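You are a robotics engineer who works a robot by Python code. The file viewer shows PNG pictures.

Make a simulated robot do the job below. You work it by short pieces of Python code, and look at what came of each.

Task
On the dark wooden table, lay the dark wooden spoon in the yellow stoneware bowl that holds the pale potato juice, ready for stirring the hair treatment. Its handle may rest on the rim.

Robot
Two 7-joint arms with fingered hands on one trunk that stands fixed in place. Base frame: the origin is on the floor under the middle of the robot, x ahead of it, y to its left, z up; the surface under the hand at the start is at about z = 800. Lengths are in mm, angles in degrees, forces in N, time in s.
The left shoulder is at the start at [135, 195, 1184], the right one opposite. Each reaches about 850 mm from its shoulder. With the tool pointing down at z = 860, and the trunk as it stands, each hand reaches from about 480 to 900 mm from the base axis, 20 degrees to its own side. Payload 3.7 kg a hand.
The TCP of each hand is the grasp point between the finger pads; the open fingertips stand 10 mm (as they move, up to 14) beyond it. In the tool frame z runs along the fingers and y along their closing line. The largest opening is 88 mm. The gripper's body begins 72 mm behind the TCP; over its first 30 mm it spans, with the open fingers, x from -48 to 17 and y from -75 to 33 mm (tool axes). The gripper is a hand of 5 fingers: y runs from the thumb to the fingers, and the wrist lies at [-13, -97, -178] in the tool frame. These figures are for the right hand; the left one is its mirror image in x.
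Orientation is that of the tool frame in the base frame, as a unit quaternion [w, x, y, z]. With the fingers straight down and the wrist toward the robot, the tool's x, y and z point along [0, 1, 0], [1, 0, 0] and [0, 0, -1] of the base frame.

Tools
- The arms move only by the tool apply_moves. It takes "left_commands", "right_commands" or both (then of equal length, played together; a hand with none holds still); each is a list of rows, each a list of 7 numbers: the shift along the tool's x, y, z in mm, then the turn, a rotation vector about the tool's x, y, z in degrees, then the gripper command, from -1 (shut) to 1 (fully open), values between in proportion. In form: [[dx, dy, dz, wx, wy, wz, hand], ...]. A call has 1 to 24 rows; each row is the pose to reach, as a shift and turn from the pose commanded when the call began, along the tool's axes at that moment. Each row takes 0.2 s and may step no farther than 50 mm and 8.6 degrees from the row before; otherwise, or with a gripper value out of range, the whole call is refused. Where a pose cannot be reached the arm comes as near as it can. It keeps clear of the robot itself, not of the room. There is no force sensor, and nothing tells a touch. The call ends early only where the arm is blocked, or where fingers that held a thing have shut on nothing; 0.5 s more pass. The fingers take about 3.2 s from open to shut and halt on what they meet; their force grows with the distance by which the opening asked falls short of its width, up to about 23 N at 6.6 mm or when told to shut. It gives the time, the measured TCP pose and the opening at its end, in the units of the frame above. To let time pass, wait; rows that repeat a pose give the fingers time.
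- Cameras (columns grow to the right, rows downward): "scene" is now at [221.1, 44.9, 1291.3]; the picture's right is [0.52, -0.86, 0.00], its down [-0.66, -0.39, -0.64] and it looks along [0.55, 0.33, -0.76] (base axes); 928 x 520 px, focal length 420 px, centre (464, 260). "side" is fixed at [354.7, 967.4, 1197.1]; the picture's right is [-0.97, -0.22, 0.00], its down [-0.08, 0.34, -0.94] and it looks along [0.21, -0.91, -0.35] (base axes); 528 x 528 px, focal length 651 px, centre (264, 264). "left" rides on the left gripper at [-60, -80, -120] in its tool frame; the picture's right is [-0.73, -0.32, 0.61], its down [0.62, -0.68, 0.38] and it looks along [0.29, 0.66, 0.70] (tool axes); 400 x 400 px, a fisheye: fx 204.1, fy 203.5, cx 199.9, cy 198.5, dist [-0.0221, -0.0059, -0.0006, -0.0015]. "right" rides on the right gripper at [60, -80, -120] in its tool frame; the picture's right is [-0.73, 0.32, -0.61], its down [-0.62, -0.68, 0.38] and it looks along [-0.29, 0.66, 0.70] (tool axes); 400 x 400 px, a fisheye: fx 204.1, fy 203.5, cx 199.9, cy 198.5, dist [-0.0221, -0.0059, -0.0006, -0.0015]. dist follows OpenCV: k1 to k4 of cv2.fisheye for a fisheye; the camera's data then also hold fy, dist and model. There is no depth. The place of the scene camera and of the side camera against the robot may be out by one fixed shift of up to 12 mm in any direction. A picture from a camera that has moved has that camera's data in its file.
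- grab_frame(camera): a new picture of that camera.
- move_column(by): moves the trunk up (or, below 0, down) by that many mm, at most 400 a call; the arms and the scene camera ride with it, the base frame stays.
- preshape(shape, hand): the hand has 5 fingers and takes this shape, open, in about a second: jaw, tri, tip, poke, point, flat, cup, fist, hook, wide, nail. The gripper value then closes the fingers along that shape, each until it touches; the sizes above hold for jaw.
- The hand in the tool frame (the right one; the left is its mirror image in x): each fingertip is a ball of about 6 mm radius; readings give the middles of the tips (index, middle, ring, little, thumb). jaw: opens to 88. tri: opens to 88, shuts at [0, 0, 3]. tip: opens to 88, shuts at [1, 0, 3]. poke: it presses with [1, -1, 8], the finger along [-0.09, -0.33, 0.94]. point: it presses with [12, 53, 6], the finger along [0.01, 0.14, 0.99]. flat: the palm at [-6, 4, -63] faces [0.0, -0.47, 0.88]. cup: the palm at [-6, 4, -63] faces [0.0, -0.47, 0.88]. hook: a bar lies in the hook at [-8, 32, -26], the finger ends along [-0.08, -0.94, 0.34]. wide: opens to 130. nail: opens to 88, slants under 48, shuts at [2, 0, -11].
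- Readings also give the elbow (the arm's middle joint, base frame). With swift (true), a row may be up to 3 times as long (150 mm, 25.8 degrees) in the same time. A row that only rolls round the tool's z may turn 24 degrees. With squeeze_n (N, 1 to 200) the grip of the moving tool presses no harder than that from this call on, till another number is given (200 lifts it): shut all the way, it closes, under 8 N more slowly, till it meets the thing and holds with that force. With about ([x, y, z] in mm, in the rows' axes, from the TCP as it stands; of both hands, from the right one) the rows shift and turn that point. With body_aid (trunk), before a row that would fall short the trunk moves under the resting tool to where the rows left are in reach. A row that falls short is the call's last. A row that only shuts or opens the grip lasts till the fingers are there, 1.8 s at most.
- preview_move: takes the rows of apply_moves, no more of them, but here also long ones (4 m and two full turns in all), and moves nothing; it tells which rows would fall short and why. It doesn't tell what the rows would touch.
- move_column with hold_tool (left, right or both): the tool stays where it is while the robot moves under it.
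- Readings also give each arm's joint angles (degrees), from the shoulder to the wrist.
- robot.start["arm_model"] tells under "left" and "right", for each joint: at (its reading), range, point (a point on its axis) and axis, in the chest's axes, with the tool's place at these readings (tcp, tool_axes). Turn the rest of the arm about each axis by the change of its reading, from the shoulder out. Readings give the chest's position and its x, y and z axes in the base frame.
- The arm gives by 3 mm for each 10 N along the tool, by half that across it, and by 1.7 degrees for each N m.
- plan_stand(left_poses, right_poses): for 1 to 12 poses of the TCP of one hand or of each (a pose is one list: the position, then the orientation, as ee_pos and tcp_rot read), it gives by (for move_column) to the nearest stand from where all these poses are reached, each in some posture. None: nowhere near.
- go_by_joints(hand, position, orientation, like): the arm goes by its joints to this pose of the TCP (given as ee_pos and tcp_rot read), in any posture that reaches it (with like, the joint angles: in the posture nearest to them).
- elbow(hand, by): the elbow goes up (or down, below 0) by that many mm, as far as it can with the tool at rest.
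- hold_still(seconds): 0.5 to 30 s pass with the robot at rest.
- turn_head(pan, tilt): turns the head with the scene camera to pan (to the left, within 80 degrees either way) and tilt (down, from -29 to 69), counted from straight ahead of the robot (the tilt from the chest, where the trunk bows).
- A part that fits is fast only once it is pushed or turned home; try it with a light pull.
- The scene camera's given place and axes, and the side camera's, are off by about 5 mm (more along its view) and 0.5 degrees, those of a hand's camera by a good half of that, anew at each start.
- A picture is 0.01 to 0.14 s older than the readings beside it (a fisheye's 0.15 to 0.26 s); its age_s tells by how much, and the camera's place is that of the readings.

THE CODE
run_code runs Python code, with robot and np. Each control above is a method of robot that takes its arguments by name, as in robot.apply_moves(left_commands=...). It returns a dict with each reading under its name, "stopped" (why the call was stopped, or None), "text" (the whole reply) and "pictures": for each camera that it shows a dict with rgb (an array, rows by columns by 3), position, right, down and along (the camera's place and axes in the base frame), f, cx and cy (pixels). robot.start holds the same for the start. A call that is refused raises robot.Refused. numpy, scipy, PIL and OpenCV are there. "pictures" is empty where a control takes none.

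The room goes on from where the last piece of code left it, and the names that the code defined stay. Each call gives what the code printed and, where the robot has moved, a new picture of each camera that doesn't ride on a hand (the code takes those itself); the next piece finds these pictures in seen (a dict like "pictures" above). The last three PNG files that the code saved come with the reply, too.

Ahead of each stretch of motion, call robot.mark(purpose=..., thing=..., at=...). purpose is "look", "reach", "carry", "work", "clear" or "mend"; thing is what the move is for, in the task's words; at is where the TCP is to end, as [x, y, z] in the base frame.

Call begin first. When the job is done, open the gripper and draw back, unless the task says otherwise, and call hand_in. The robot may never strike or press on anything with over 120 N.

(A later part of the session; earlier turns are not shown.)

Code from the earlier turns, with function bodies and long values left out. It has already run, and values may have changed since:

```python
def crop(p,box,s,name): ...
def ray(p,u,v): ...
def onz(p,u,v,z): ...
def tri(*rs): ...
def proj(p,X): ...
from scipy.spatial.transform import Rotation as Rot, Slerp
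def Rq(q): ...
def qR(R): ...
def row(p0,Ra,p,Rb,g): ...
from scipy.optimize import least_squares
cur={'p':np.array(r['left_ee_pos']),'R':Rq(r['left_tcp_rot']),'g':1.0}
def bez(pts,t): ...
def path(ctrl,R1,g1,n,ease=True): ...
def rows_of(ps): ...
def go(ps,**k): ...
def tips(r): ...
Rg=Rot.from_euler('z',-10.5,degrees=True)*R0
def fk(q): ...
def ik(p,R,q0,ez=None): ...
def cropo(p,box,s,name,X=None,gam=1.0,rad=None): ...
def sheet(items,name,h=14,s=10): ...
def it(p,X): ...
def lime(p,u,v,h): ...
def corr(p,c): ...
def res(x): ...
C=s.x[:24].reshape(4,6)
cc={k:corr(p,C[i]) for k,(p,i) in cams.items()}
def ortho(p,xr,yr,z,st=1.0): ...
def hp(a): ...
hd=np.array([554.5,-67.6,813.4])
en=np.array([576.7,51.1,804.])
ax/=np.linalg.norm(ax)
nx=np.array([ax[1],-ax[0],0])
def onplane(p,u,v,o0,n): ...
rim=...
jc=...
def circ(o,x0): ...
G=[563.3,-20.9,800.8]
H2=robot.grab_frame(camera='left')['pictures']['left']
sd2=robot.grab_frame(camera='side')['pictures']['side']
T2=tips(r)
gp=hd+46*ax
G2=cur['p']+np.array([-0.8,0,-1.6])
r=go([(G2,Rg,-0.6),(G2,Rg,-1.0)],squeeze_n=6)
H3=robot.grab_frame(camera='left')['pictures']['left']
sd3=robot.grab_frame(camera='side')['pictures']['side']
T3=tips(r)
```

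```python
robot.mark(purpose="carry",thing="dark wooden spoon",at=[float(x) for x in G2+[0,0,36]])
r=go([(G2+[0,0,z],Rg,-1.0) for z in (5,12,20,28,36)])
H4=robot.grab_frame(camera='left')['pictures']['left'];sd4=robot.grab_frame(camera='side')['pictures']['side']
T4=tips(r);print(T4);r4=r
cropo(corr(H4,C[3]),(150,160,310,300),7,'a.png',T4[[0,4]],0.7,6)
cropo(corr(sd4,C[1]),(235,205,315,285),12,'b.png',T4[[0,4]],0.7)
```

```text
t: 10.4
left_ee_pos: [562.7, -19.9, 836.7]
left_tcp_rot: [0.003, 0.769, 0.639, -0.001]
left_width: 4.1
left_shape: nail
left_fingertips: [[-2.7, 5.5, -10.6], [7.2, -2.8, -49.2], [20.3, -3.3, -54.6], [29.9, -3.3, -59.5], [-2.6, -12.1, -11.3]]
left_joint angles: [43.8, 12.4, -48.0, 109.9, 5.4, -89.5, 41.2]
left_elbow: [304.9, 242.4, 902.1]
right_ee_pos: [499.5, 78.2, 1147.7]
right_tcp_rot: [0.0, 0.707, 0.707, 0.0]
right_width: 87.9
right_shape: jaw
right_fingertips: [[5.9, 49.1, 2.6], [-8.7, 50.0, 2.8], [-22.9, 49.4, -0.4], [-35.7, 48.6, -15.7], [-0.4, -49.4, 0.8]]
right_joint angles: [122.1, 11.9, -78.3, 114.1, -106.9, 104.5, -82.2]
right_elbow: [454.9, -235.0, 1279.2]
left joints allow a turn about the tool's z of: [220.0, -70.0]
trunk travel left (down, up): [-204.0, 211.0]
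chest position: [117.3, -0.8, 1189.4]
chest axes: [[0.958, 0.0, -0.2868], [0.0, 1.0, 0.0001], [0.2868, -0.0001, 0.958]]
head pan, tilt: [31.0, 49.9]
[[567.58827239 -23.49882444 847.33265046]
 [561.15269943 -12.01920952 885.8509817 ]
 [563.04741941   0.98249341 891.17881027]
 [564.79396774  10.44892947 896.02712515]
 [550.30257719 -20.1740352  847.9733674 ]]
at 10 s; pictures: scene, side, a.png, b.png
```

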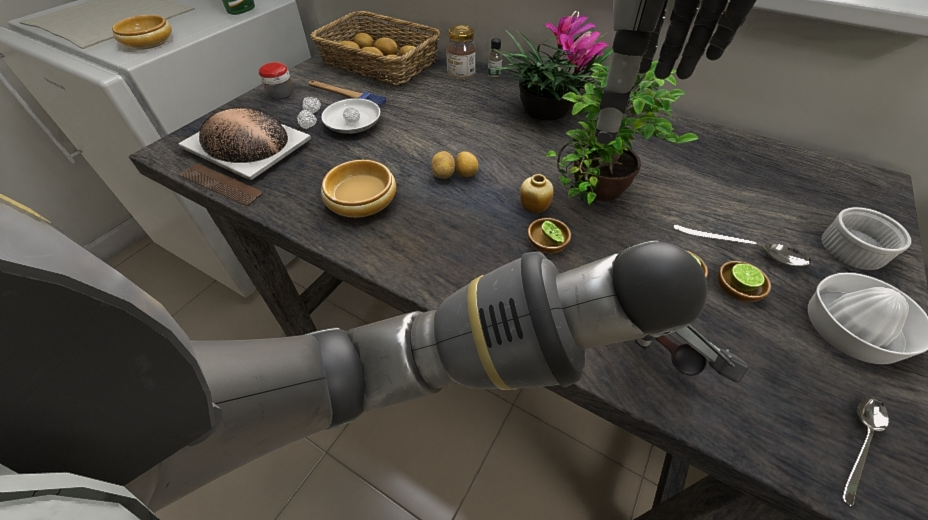

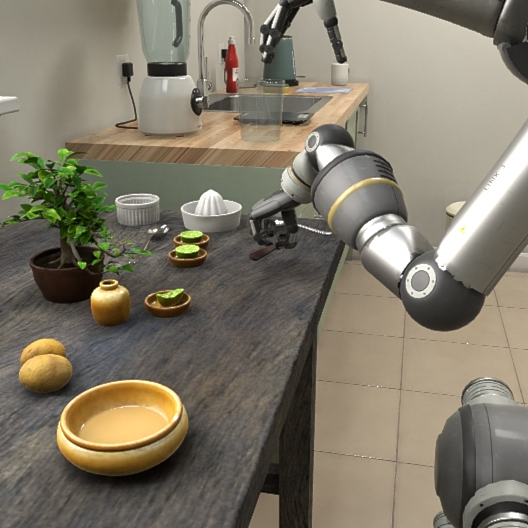

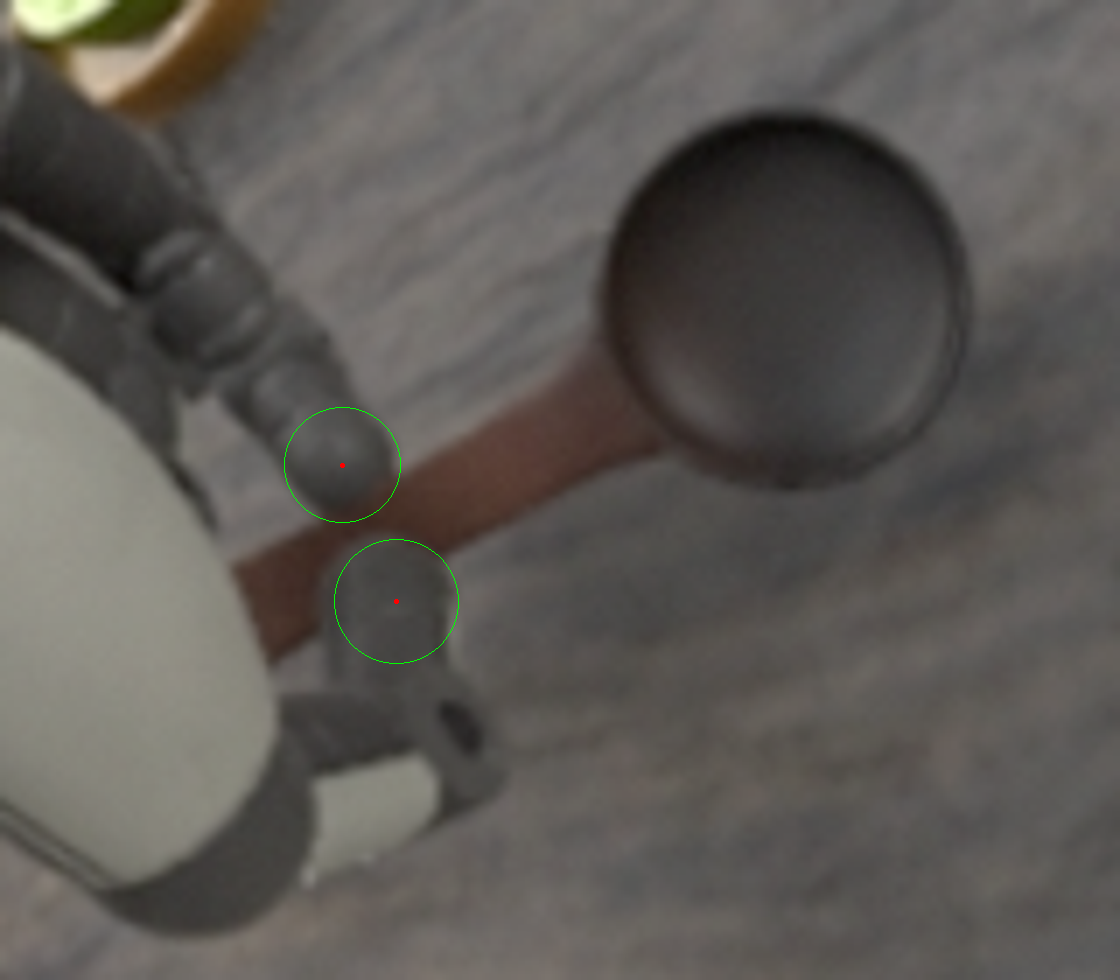

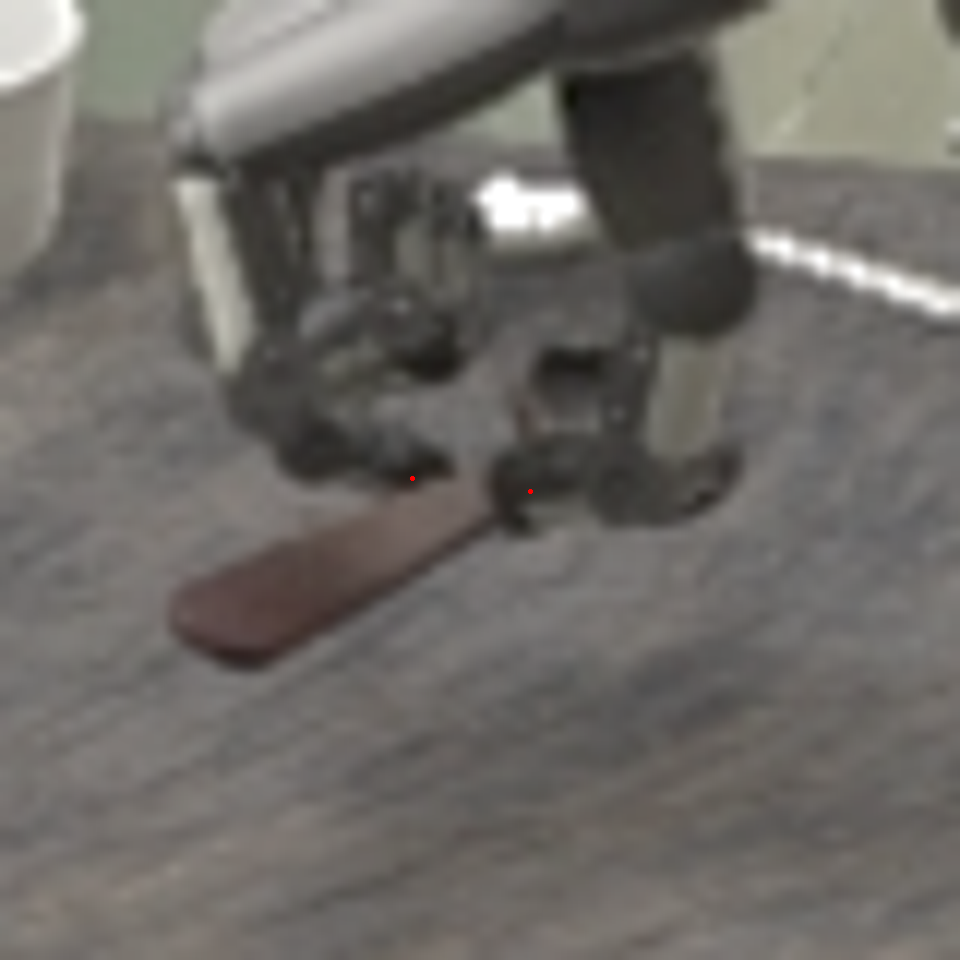

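```python
sc4=seen['scene']
H4b=robot.grab_frame(camera='left');print(H4b.get('t'),H4b.get('left_width'));H4b=H4b['pictures']['left']
th=np.linspace(0,2*np.pi,361)
RIM=np.c_[17.2*np.cos(th),17.2*np.sin(th),0*th]
HL=np.c_[[17,30,47,64,83,100,120.7],np.zeros(7),[-0.5,-0.3,-1.2,-2.7,-4.8,-7,-9.4]]
def fit_spoon(rimobs,ptobs,x0,extra=None):
    def f(x):
        R=Rot.from_euler('ZYX',x[3:],degrees=True);e=[]
        for p,uvs in rimobs:
            q=proj(p,x[:3]+R.apply(RIM));c=q.mean(0)
            ang=np.arctan2(*(q-c).T);rad=np.linalg.norm(q-c,axis=1)
            for uv in uvs:
                d=np.array(uv)-c;e.append(np.linalg.norm(d)-np.interp(np.arctan2(*d),ang,rad,period=2*np.pi))
        for p,m,uv in ptobs: e+=list(proj(p,x[:3]+R.apply(m))[0]-uv)
        if extra: e+=extra(x,R)
        return e
    s=least_squares(f,x0,diff_step=1e-4);return s.x,np.round(s.fun,1)
h4=corr(H4,C[3]);s4=corr(sd4,C[1]);c4=corr(sc4,C[0])
f7=lambda u,v:(150+u/7,160+v/7)
x4,e=fit_spoon([(h4,[f7(*a) for a in [(785,108),(900,160),(970,300),(920,430),(790,490),(680,440),(603,290),(660,165)]])],
 [(h4,HL[0],f7(638,390)),(s4,HL[-1],(252.1,258.0)),(c4,[0,0,0],(689,360))],[548,-66,845,76,-4,-30])
print(x4.round(1),e)
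Rs=Rot.from_euler('ZYX',x4[3:],degrees=True);W=x4[:3]+Rs.apply(np.r_[RIM[::20],HL]);print(W[-7:].round(1))
cropo(corr(H4b,C[3]),(150,160,310,300),7,'a.png',W,0.7)
cropo(c4,(620,310,730,400),9,'b.png',W,0.7)
```

```text
None None
[544.9 -66.7 843.3  75.8  -6.7 -29. ] [ 0.6 -1.  -0.1  0.4  0.9 -0.9  0.4  0.1 -0.5  0.5 -0.1 -0.  -0.   0.3]
[[549.3 -50.3 844.8]
 [552.3 -37.8 846.5]
 [556.9 -21.4 847.7]
 [561.8  -5.1 848.4]
 [567.4  13.1 848.8]
 [572.7  29.5 848.8]
 [578.9  49.4 849.2]]
at 10 s; pictures: a.png, b.png
```

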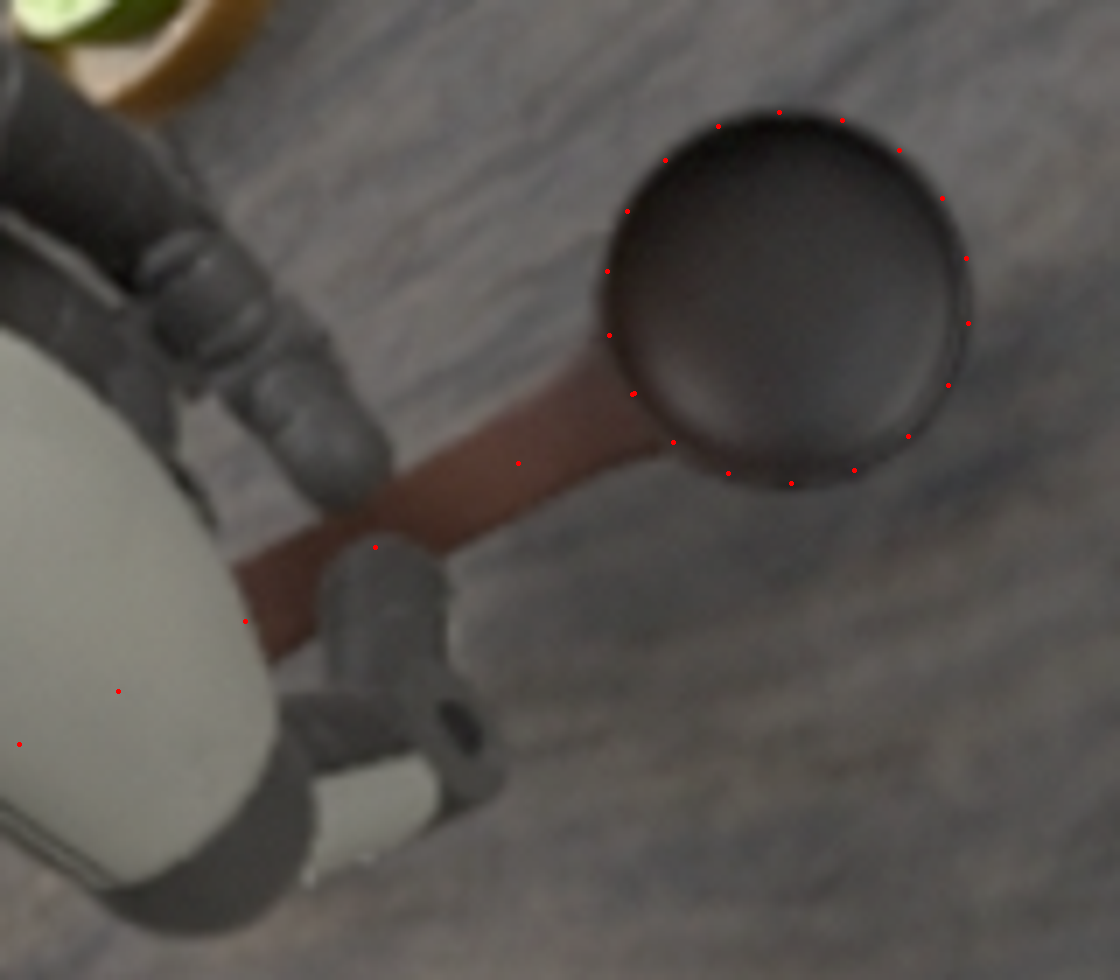

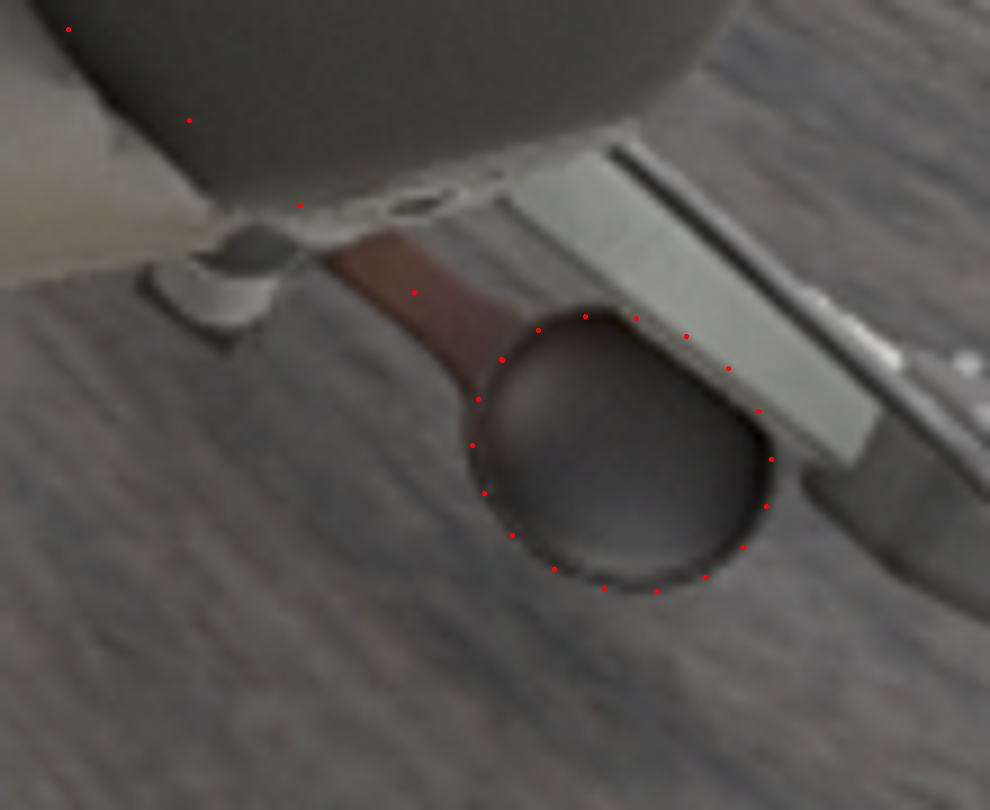

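```python
pt4=np.array(r4['left_ee_pos']);Rt4=Rq(r4['left_tcp_rot'])
rel_p=Rt4.inv().apply(x4[:3]-pt4);rel_R=Rt4.inv()*Rs
BC=np.array([602.6,475.4])
Rs_t=Rot.from_euler('ZYX',[86,-22,-19],degrees=True)
dr=np.array([np.cos(np.radians(86)),np.sin(np.radians(86))])
hc=np.r_[BC-17*dr+[1,0],821.3]
Rt=Rs_t*rel_R.inv();pt=hc-Rt.apply(rel_p)
print(pt,Rt.as_matrix().round(2),(Rt*Rg.inv()).as_rotvec(degrees=True))
hov=pt+[0,0,32]
ps=path([[572,60,868],[603,470,915],hov],Rt,-1,22)
for p,R,g in ps: print(p.round(),(p+R.apply(rel_p)).round())
pv=robot.preview_move(left_commands=rows_of(ps+[(pt,Rt,-1),(pt+[-30,0,120],Rt,-1)]))['text'];print(pv)
if pv.startswith('every'):
    robot.mark(purpose="carry",thing="dark wooden spoon",at=[float(x) for x in pt])
    r=go(ps)
    H5=robot.grab_frame(camera='left')['pictures']['left'];sd5=robot.grab_frame(camera='side')['pictures']['side']
    T5=tips(r);print(T5);r5=r
    W=np.array(r['left_ee_pos'])+Rq(r['left_tcp_rot']).apply(rel_p+rel_R.apply(np.r_[RIM[::20],HL]))
    BR=np.c_[BC[0]+54.4*np.cos(th[::10]),BC[1]+54.4*np.sin(th[::10]),np.full(37,840.5)]
    cropo(corr(H5,C[3]),(140,130,340,330),6,'a.png',np.r_[W,BR],0.8)
    cropo(corr(sd5,C[1]),(30,300,230,490),6,'b.png',np.r_[W,BR,T5[[0,4]]],0.8)
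```

```text
[609.48745833 508.07471012 827.31380042] [[-0.02  0.99 -0.15]
 [ 0.96  0.06  0.26]
 [ 0.27 -0.14 -0.95]] [16.3304232   7.04621234 12.52686838]
[563. -18. 836.] [545. -65. 843.]
[564.  -9. 840.] [546. -56. 846.]
[565.   7. 844.] [548. -40. 850.]
[567.  29. 849.] [551. -18. 854.]
[570.  58. 855.] [554.  10. 860.]
[573.  88. 860.] [557.  41. 864.]
[575. 119. 865.] [561.  71. 868.]
[578. 151. 869.] [564. 102. 872.]
[581. 182. 873.] [567. 133. 875.]
[583. 213. 876.] [570. 164. 878.]
[586. 244. 879.] [574. 195. 880.]
[588. 276. 882.] [577. 226. 881.]
[591. 307. 883.] [580. 258. 882.]
[594. 338. 885.] [583. 289. 883.]
[596. 370. 885.] [587. 320. 883.]
[599. 401. 885.] [590. 352. 881.]
[602. 432. 883.] [593. 383. 879.]
[604. 461. 879.] [596. 412. 874.]
[607. 483. 874.] [599. 434. 869.]
[608. 498. 868.] [601. 449. 862.]
[609. 506. 862.] [602. 456. 856.]
[609. 508. 859.] [602. 458. 853.]
every row is in reach
left fingertips at the last pose, as now bent (base frame): [[587.0, 505.0, 955.0], [584.0, 504.0, 995.0], [583.0, 516.0, 1005.0], [583.0, 524.0, 1011.0], [569.0, 504.0, 958.0]]
t: 15.1
left_ee_pos: [609.2, 510.6, 858.5]
left_tcp_rot: [-0.144, 0.686, 0.712, 0.043]
left_width: 4.7
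left_shape: nail
left_fingertips: [[-2.7, 5.5, -10.6], [7.2, -2.8, -49.2], [20.3, -3.3, -54.6], [29.9, -3.3, -59.5], [-2.0, -11.1, -10.9]]
left_joint angles: [38.8, 57.0, -14.8, 85.8, 41.5, -69.8, 3.6]
left_elbow: [232.7, 471.6, 1023.7]
right_ee_pos: [499.5, 78.3, 1147.7]
right_tcp_rot: [0.0, 0.707, 0.707, 0.0]
right_width: 87.9
right_shape: jaw
right_fingertips: [[5.9, 49.1, 2.6], [-8.7, 50.0, 2.8], [-22.9, 49.4, -0.4], [-35.7, 48.6, -15.7], [-0.4, -49.4, 0.8]]
right_joint angles: [122.1, 11.9, -78.3, 114.1, -106.9, 104.5, -82.2]
right_elbow: [454.9, -235.0, 1279.2]
left joints allow a turn about the tool's z of: [90.0, -140.0]
trunk travel left (down, up): [-204.0, 211.0]
chest position: [117.3, -0.7, 1189.4]
chest axes: [[0.958, 0.0, -0.2868], [0.0, 1.0, 0.0], [0.2868, 0.0, 0.958]]
head pan, tilt: [31.0, 49.9]
[[616.23536528 505.55704687 867.15865227]
 [613.49000215 504.65738083 907.76054363]
 [613.55535488 515.86553031 916.44346447]
 [614.10335478 523.85541957 923.65674151]
 [599.84749226 505.23768179 869.892811  ]]
at 15 s; pictures: scene, side, a.png, b.png
```

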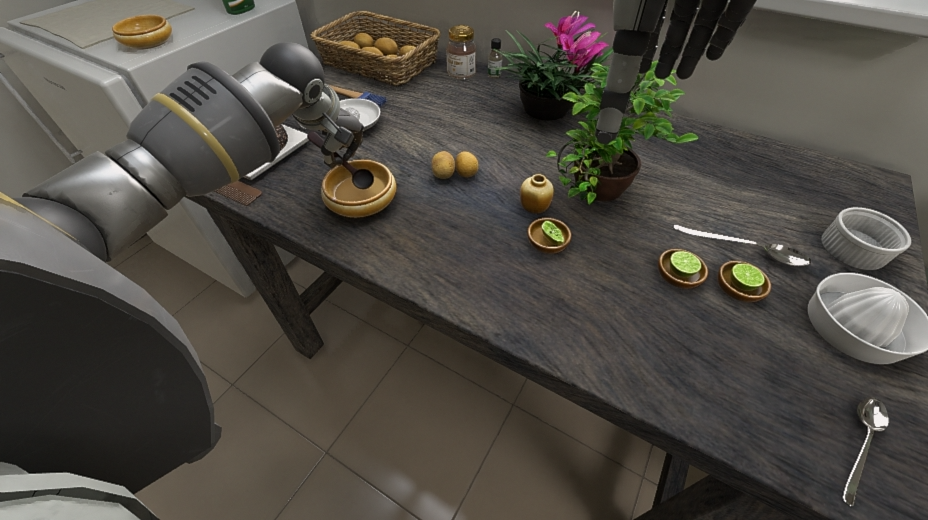

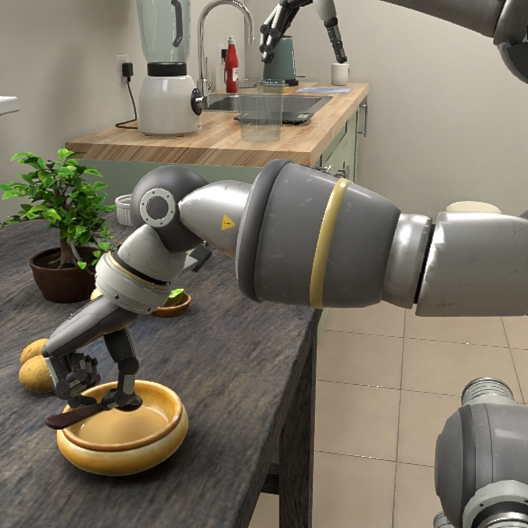

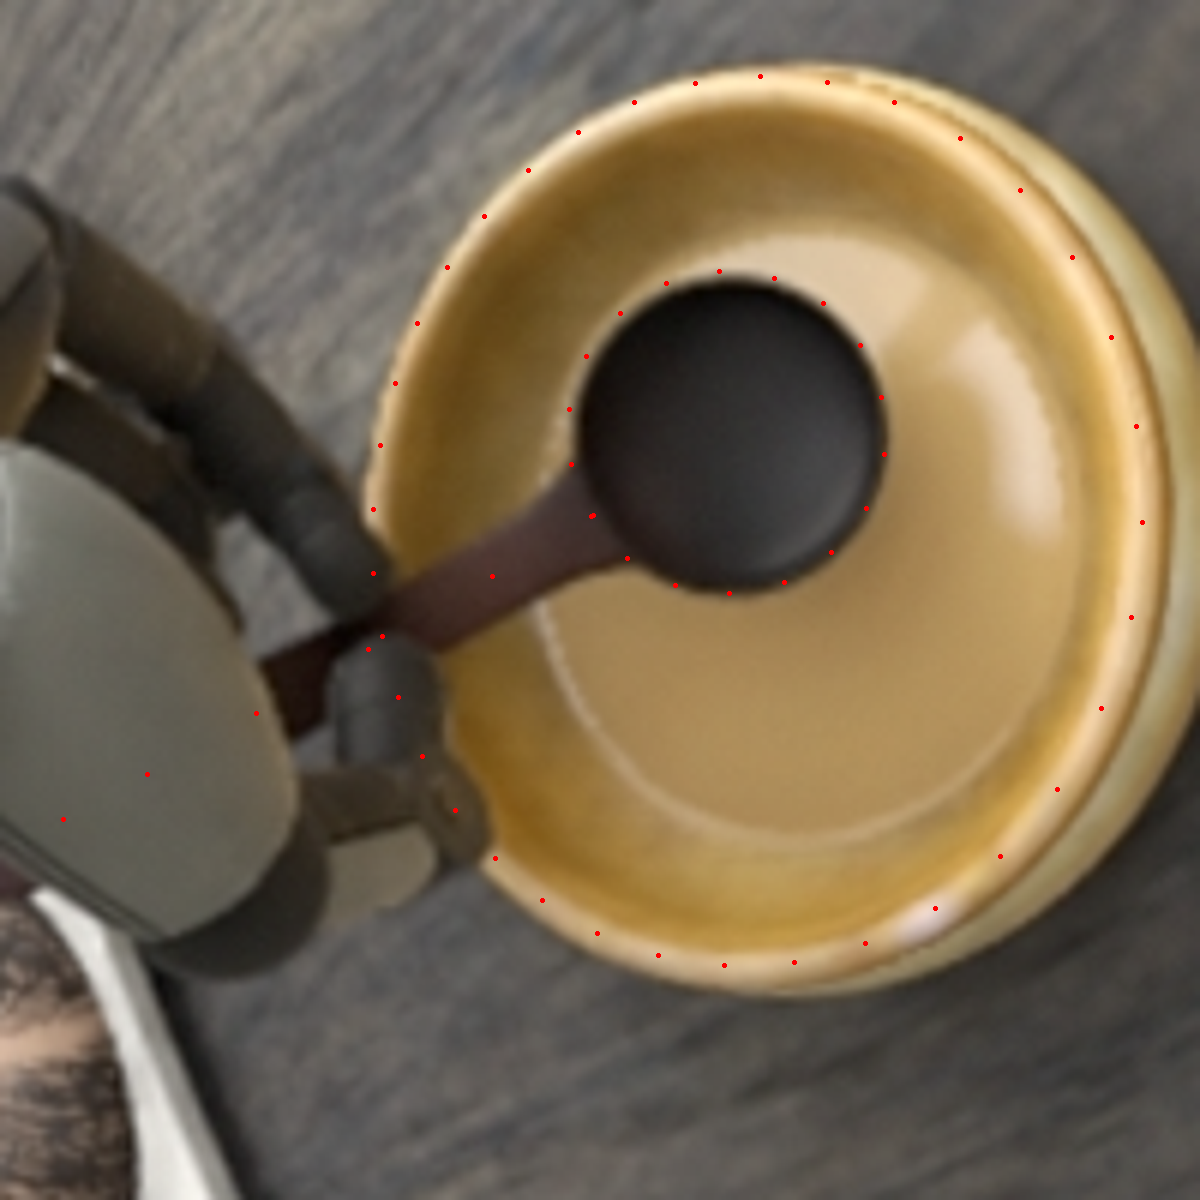

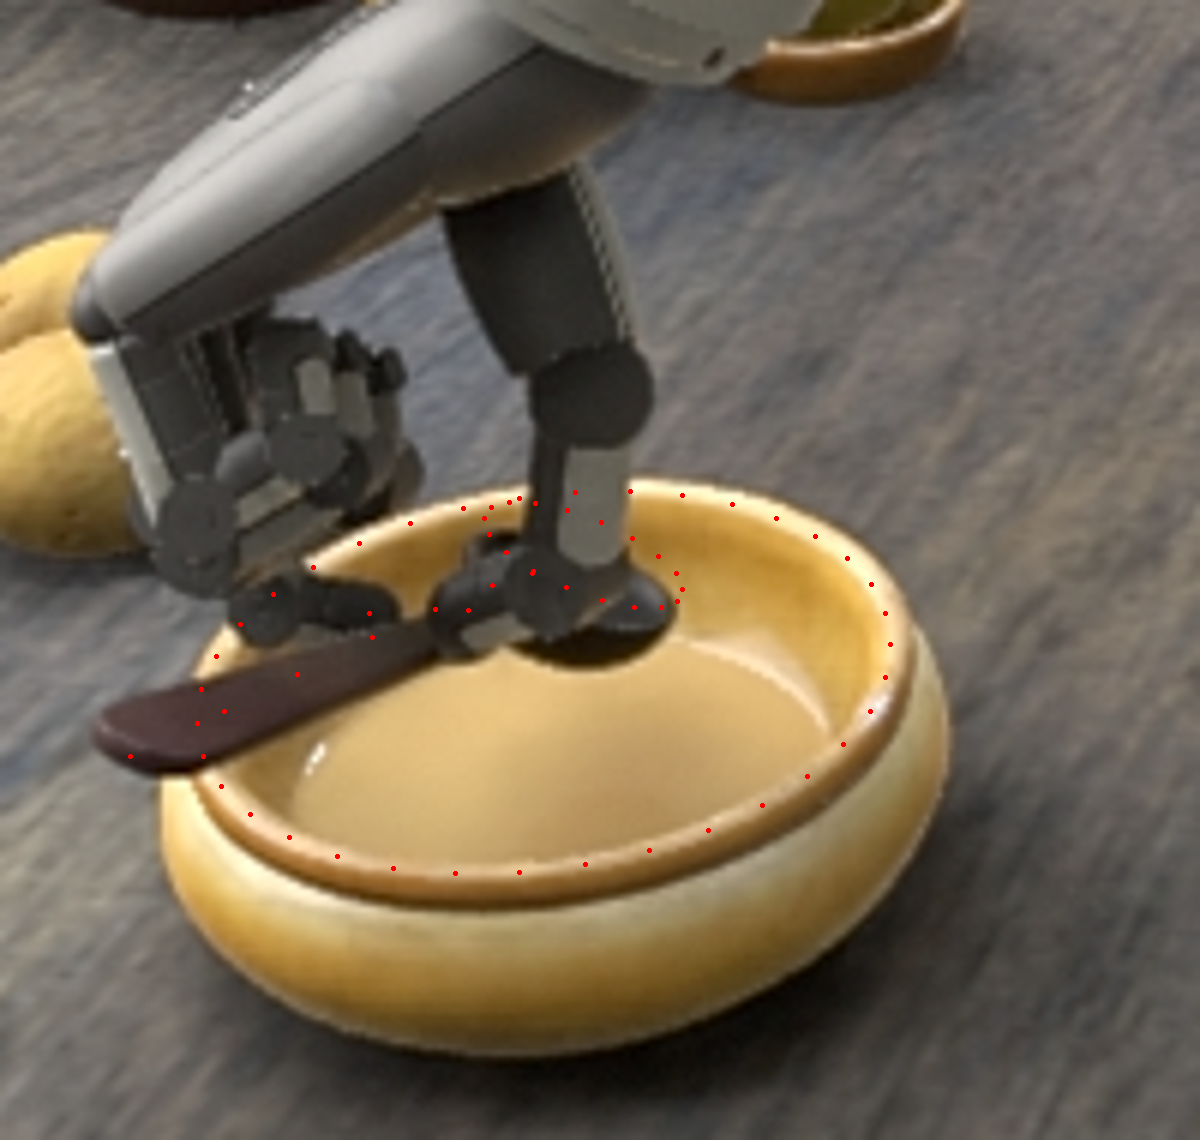

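```python
PT=cur['p']+np.array([-4.5,-4.0,-31.0])
robot.mark(purpose="carry",thing="dark wooden spoon",at=[float(x) for x in PT])
r=go(path([PT+[0,0,16],PT],Rt,-1,7))
def look():
    H=robot.grab_frame(camera='left')['pictures']['left'];s_=robot.grab_frame(camera='side')['pictures']['side'];c_=robot.grab_frame(camera='scene')['pictures']['scene']
    return corr(H,C[3]),corr(s_,C[1]),corr(c_,C[0])
h6,s6,c6=look();T6=tips(r);print(T6)
W=np.array(r['left_ee_pos'])+Rq(r['left_tcp_rot']).apply(rel_p+rel_R.apply(np.r_[RIM[::20],HL]));print(W[-7:].round(1))
cropo(h6,(140,100,360,330),5,'a.png',W,0.8)
cropo(s6,(30,320,230,490),6,'b.png',W[-7:],0.8)
cropo(c6,(305,135,415,230),9,'c.png',None,0.8)
```

```text
t: 16.8
left_ee_pos: [606.2, 504.4, 830.7]
left_tcp_rot: [-0.143, 0.685, 0.713, 0.044]
left_width: 6.3
left_shape: nail
left_fingertips: [[-3.8, 8.1, -10.3], [7.2, -2.8, -49.2], [20.3, -3.3, -54.6], [29.9, -3.3, -59.5], [-2.4, -10.0, -13.2]]
left_joint angles: [36.1, 55.7, -15.2, 85.3, 39.5, -66.7, 4.8]
left_elbow: [226.3, 464.7, 1009.5]
right_ee_pos: [499.3, 78.0, 1147.3]
right_tcp_rot: [0.0, 0.707, 0.707, -0.001]
right_width: 87.9
right_shape: jaw
right_fingertips: [[5.9, 49.1, 2.6], [-8.7, 50.0, 2.8], [-22.9, 49.4, -0.4], [-35.7, 48.6, -15.7], [-0.4, -49.4, 0.8]]
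right_joint angles: [122.0, 11.9, -78.4, 114.1, -107.0, 104.5, -82.2]
right_elbow: [454.9, -235.0, 1279.2]
left joints allow a turn about the tool's z of: [90.0, -140.0]
trunk travel left (down, up): [-204.0, 211.0]
chest position: [116.0, -0.9, 1188.9]
chest axes: [[0.9582, 0.0001, -0.2861], [0.0, 1.0, 0.0004], [0.2861, -0.0003, 0.9582]]
head pan, tilt: [31.0, 49.9]
[[615.77216162 498.53870361 838.45621858]
 [610.34823031 498.45508596 879.97240792]
 [610.35891264 509.66112178 888.65829572]
 [610.86469186 517.65045456 895.87527218]
 [598.25142908 498.09492239 844.00662304]]
[[600.5 470.6 830.8]
 [601.2 482.6 835.8]
 [602.5 498.7 841.2]
 [604.1 514.9 846.2]
 [605.9 533.3 851.4]
 [607.7 549.7 855.7]
 [609.8 569.7 861.3]]
at 17 s; pictures: scene, side, a.png, b.png, c.png
```

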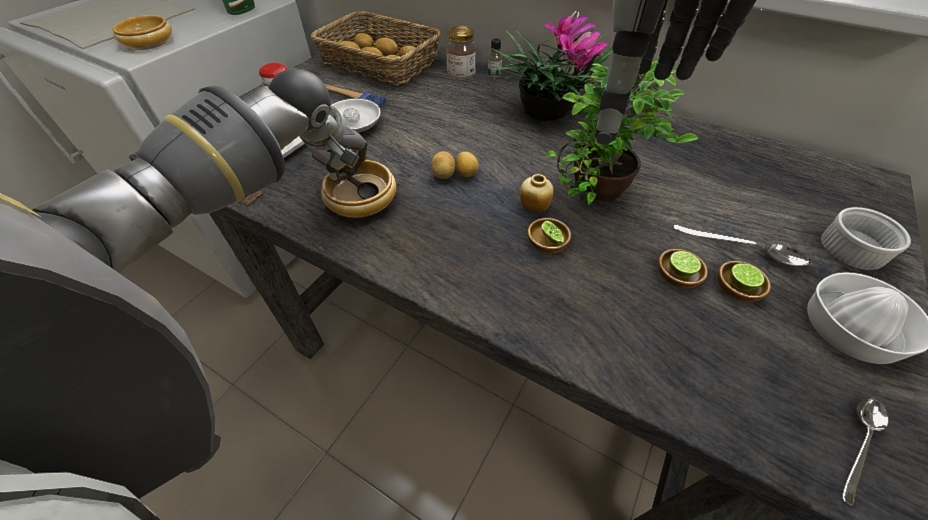

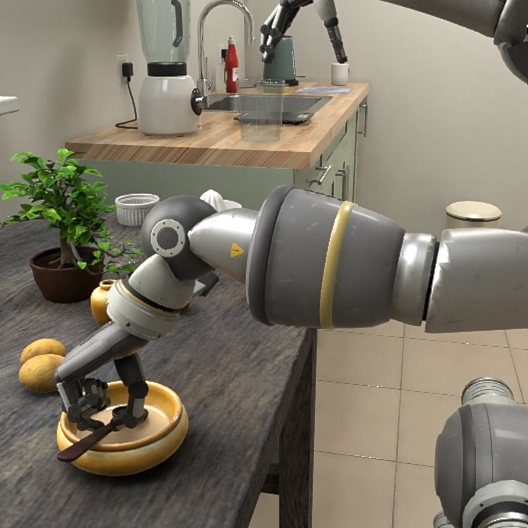

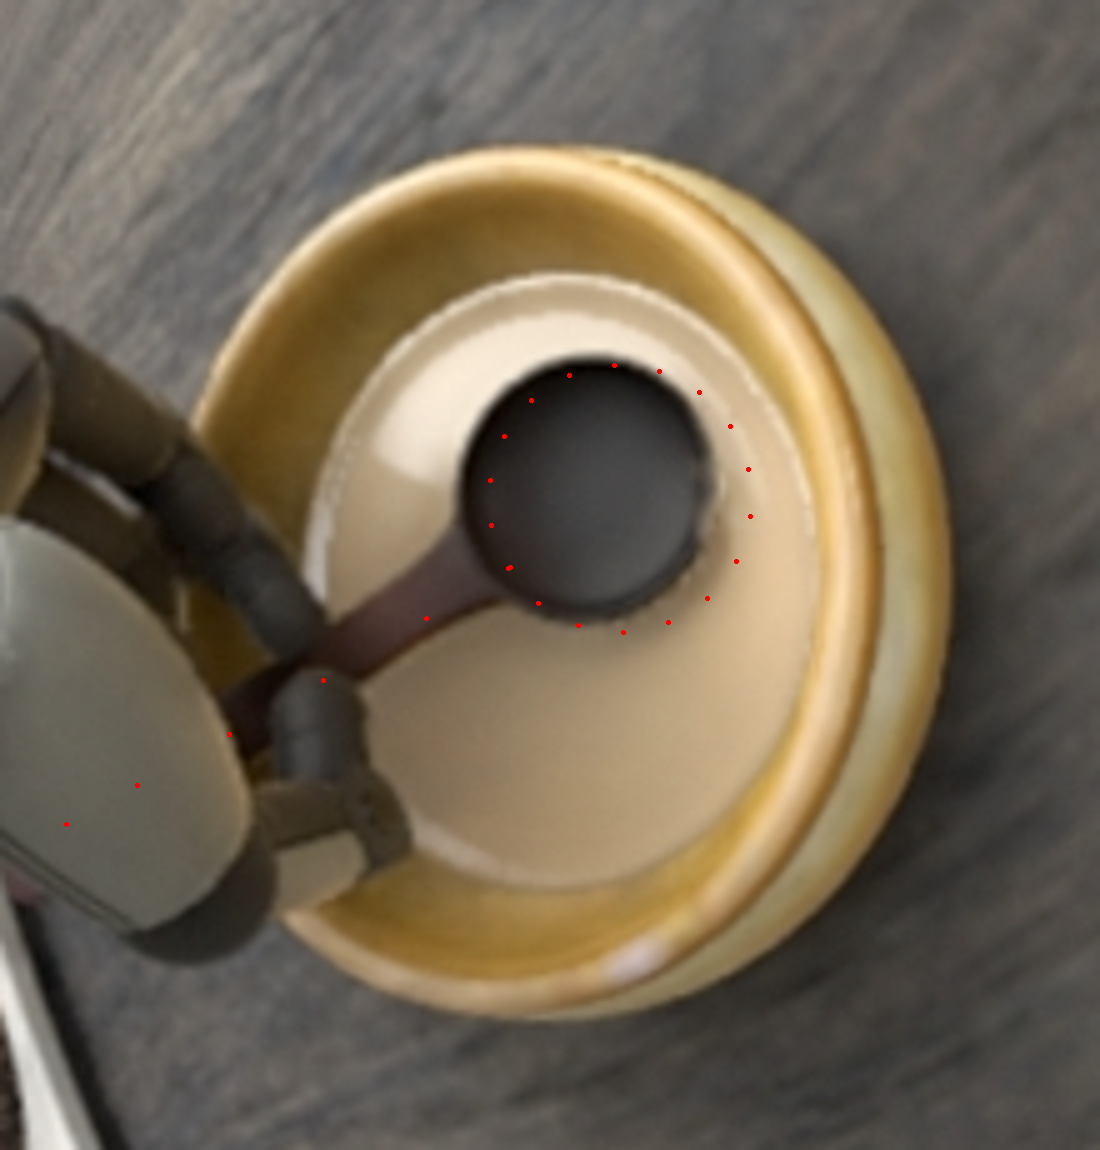

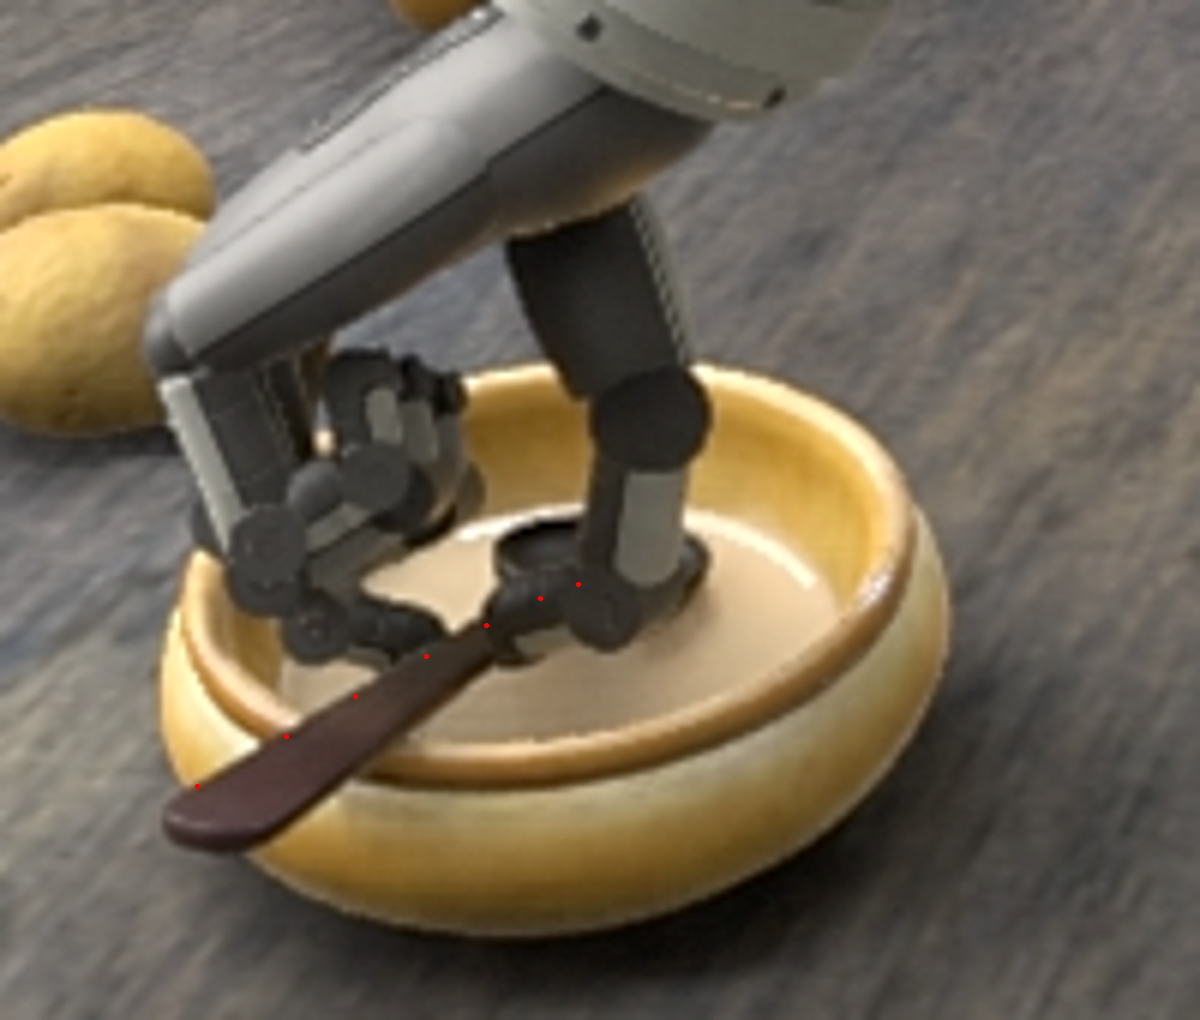

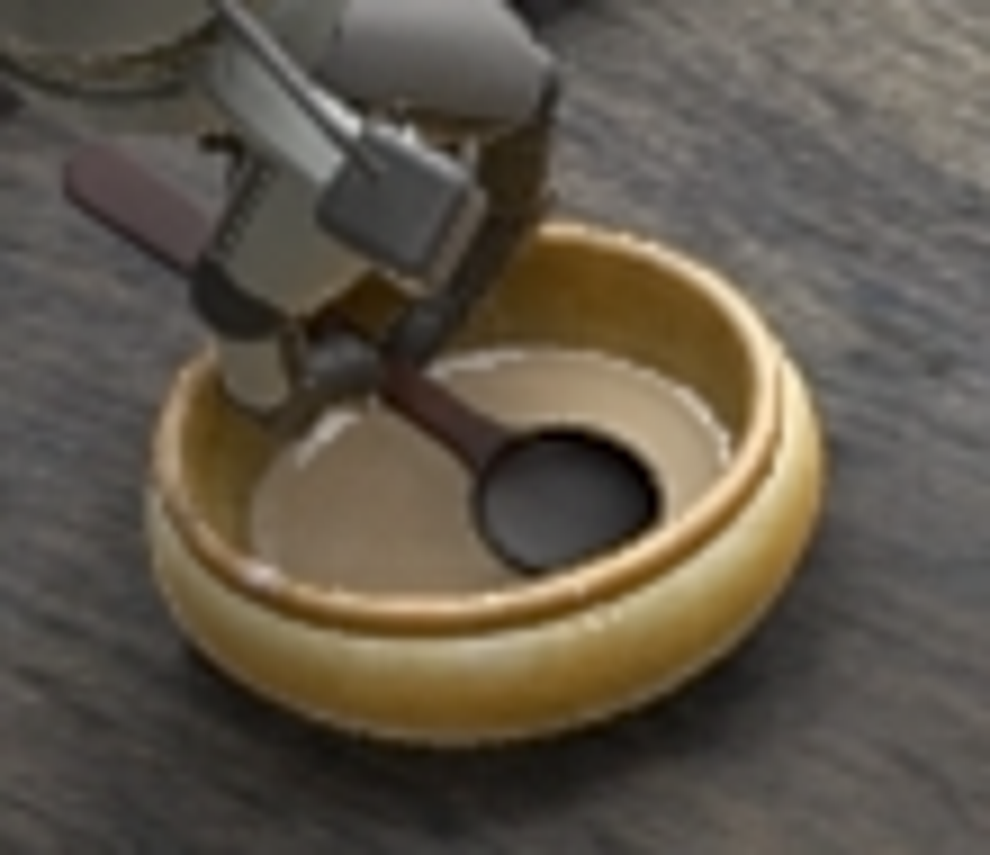

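```python
PU=cur['p']+np.array([0.5,-1.0,3.0])
robot.mark(purpose="clear",thing="dark wooden spoon",at=[float(x) for x in PU])
r=go([(PU,Rt,-1),(PU,Rt,-0.55)])
h7,s7,c7=look();T7=tips(r);print(T7)
cropo(h7,(140,100,360,330),5,'a.png',None,0.8)
cropo(s7,(30,320,230,490),6,'b.png',None,0.8)
cropo(c7,(305,135,415,230),9,'c.png',None,0.8)
```

```text
t: 18.5
left_ee_pos: [604.9, 503.9, 830.1]
left_tcp_rot: [-0.145, 0.686, 0.712, 0.043]
left_width: 20.7
left_shape: nail
left_fingertips: [[-1.5, 15.9, -10.7], [7.2, -3.6, -39.3], [20.7, -6.1, -49.6], [30.5, -7.2, -54.0], [-2.4, -16.7, -10.6]]
left_joint angles: [36.0, 55.7, -15.2, 85.6, 39.6, -67.0, 5.0]
left_elbow: [230.5, 466.5, 1011.3]
right_ee_pos: [499.5, 78.3, 1147.8]
right_tcp_rot: [0.0, 0.707, 0.707, 0.0]
right_width: 87.9
right_shape: jaw
right_fingertips: [[5.9, 49.1, 2.6], [-8.7, 50.0, 2.8], [-22.9, 49.4, -0.4], [-35.7, 48.6, -15.7], [-0.4, -49.4, 0.8]]
right_joint angles: [122.1, 11.9, -78.3, 114.1, -106.9, 104.5, -82.2]
right_elbow: [454.9, -235.0, 1279.2]
left joints allow a turn about the tool's z of: [90.0, -140.0]
trunk travel left (down, up): [-204.0, 211.0]
chest position: [115.2, -0.5, 1189.9]
chest axes: [[0.958, 0.0, -0.2869], [0.0, 1.0, 0.0], [0.2869, 0.0, 0.958]]
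head pan, tilt: [31.0, 49.9]
[[622.22707399 500.55378553 837.72399866]
 [607.01000686 500.42043134 870.00902746]
 [605.82442589 510.61694738 883.76458846]
 [605.21705394 518.85876327 890.71538483]
 [589.98883862 497.90286321 841.87716505]]
at 18 s; pictures: scene, side, a.png, b.png, c.png
```

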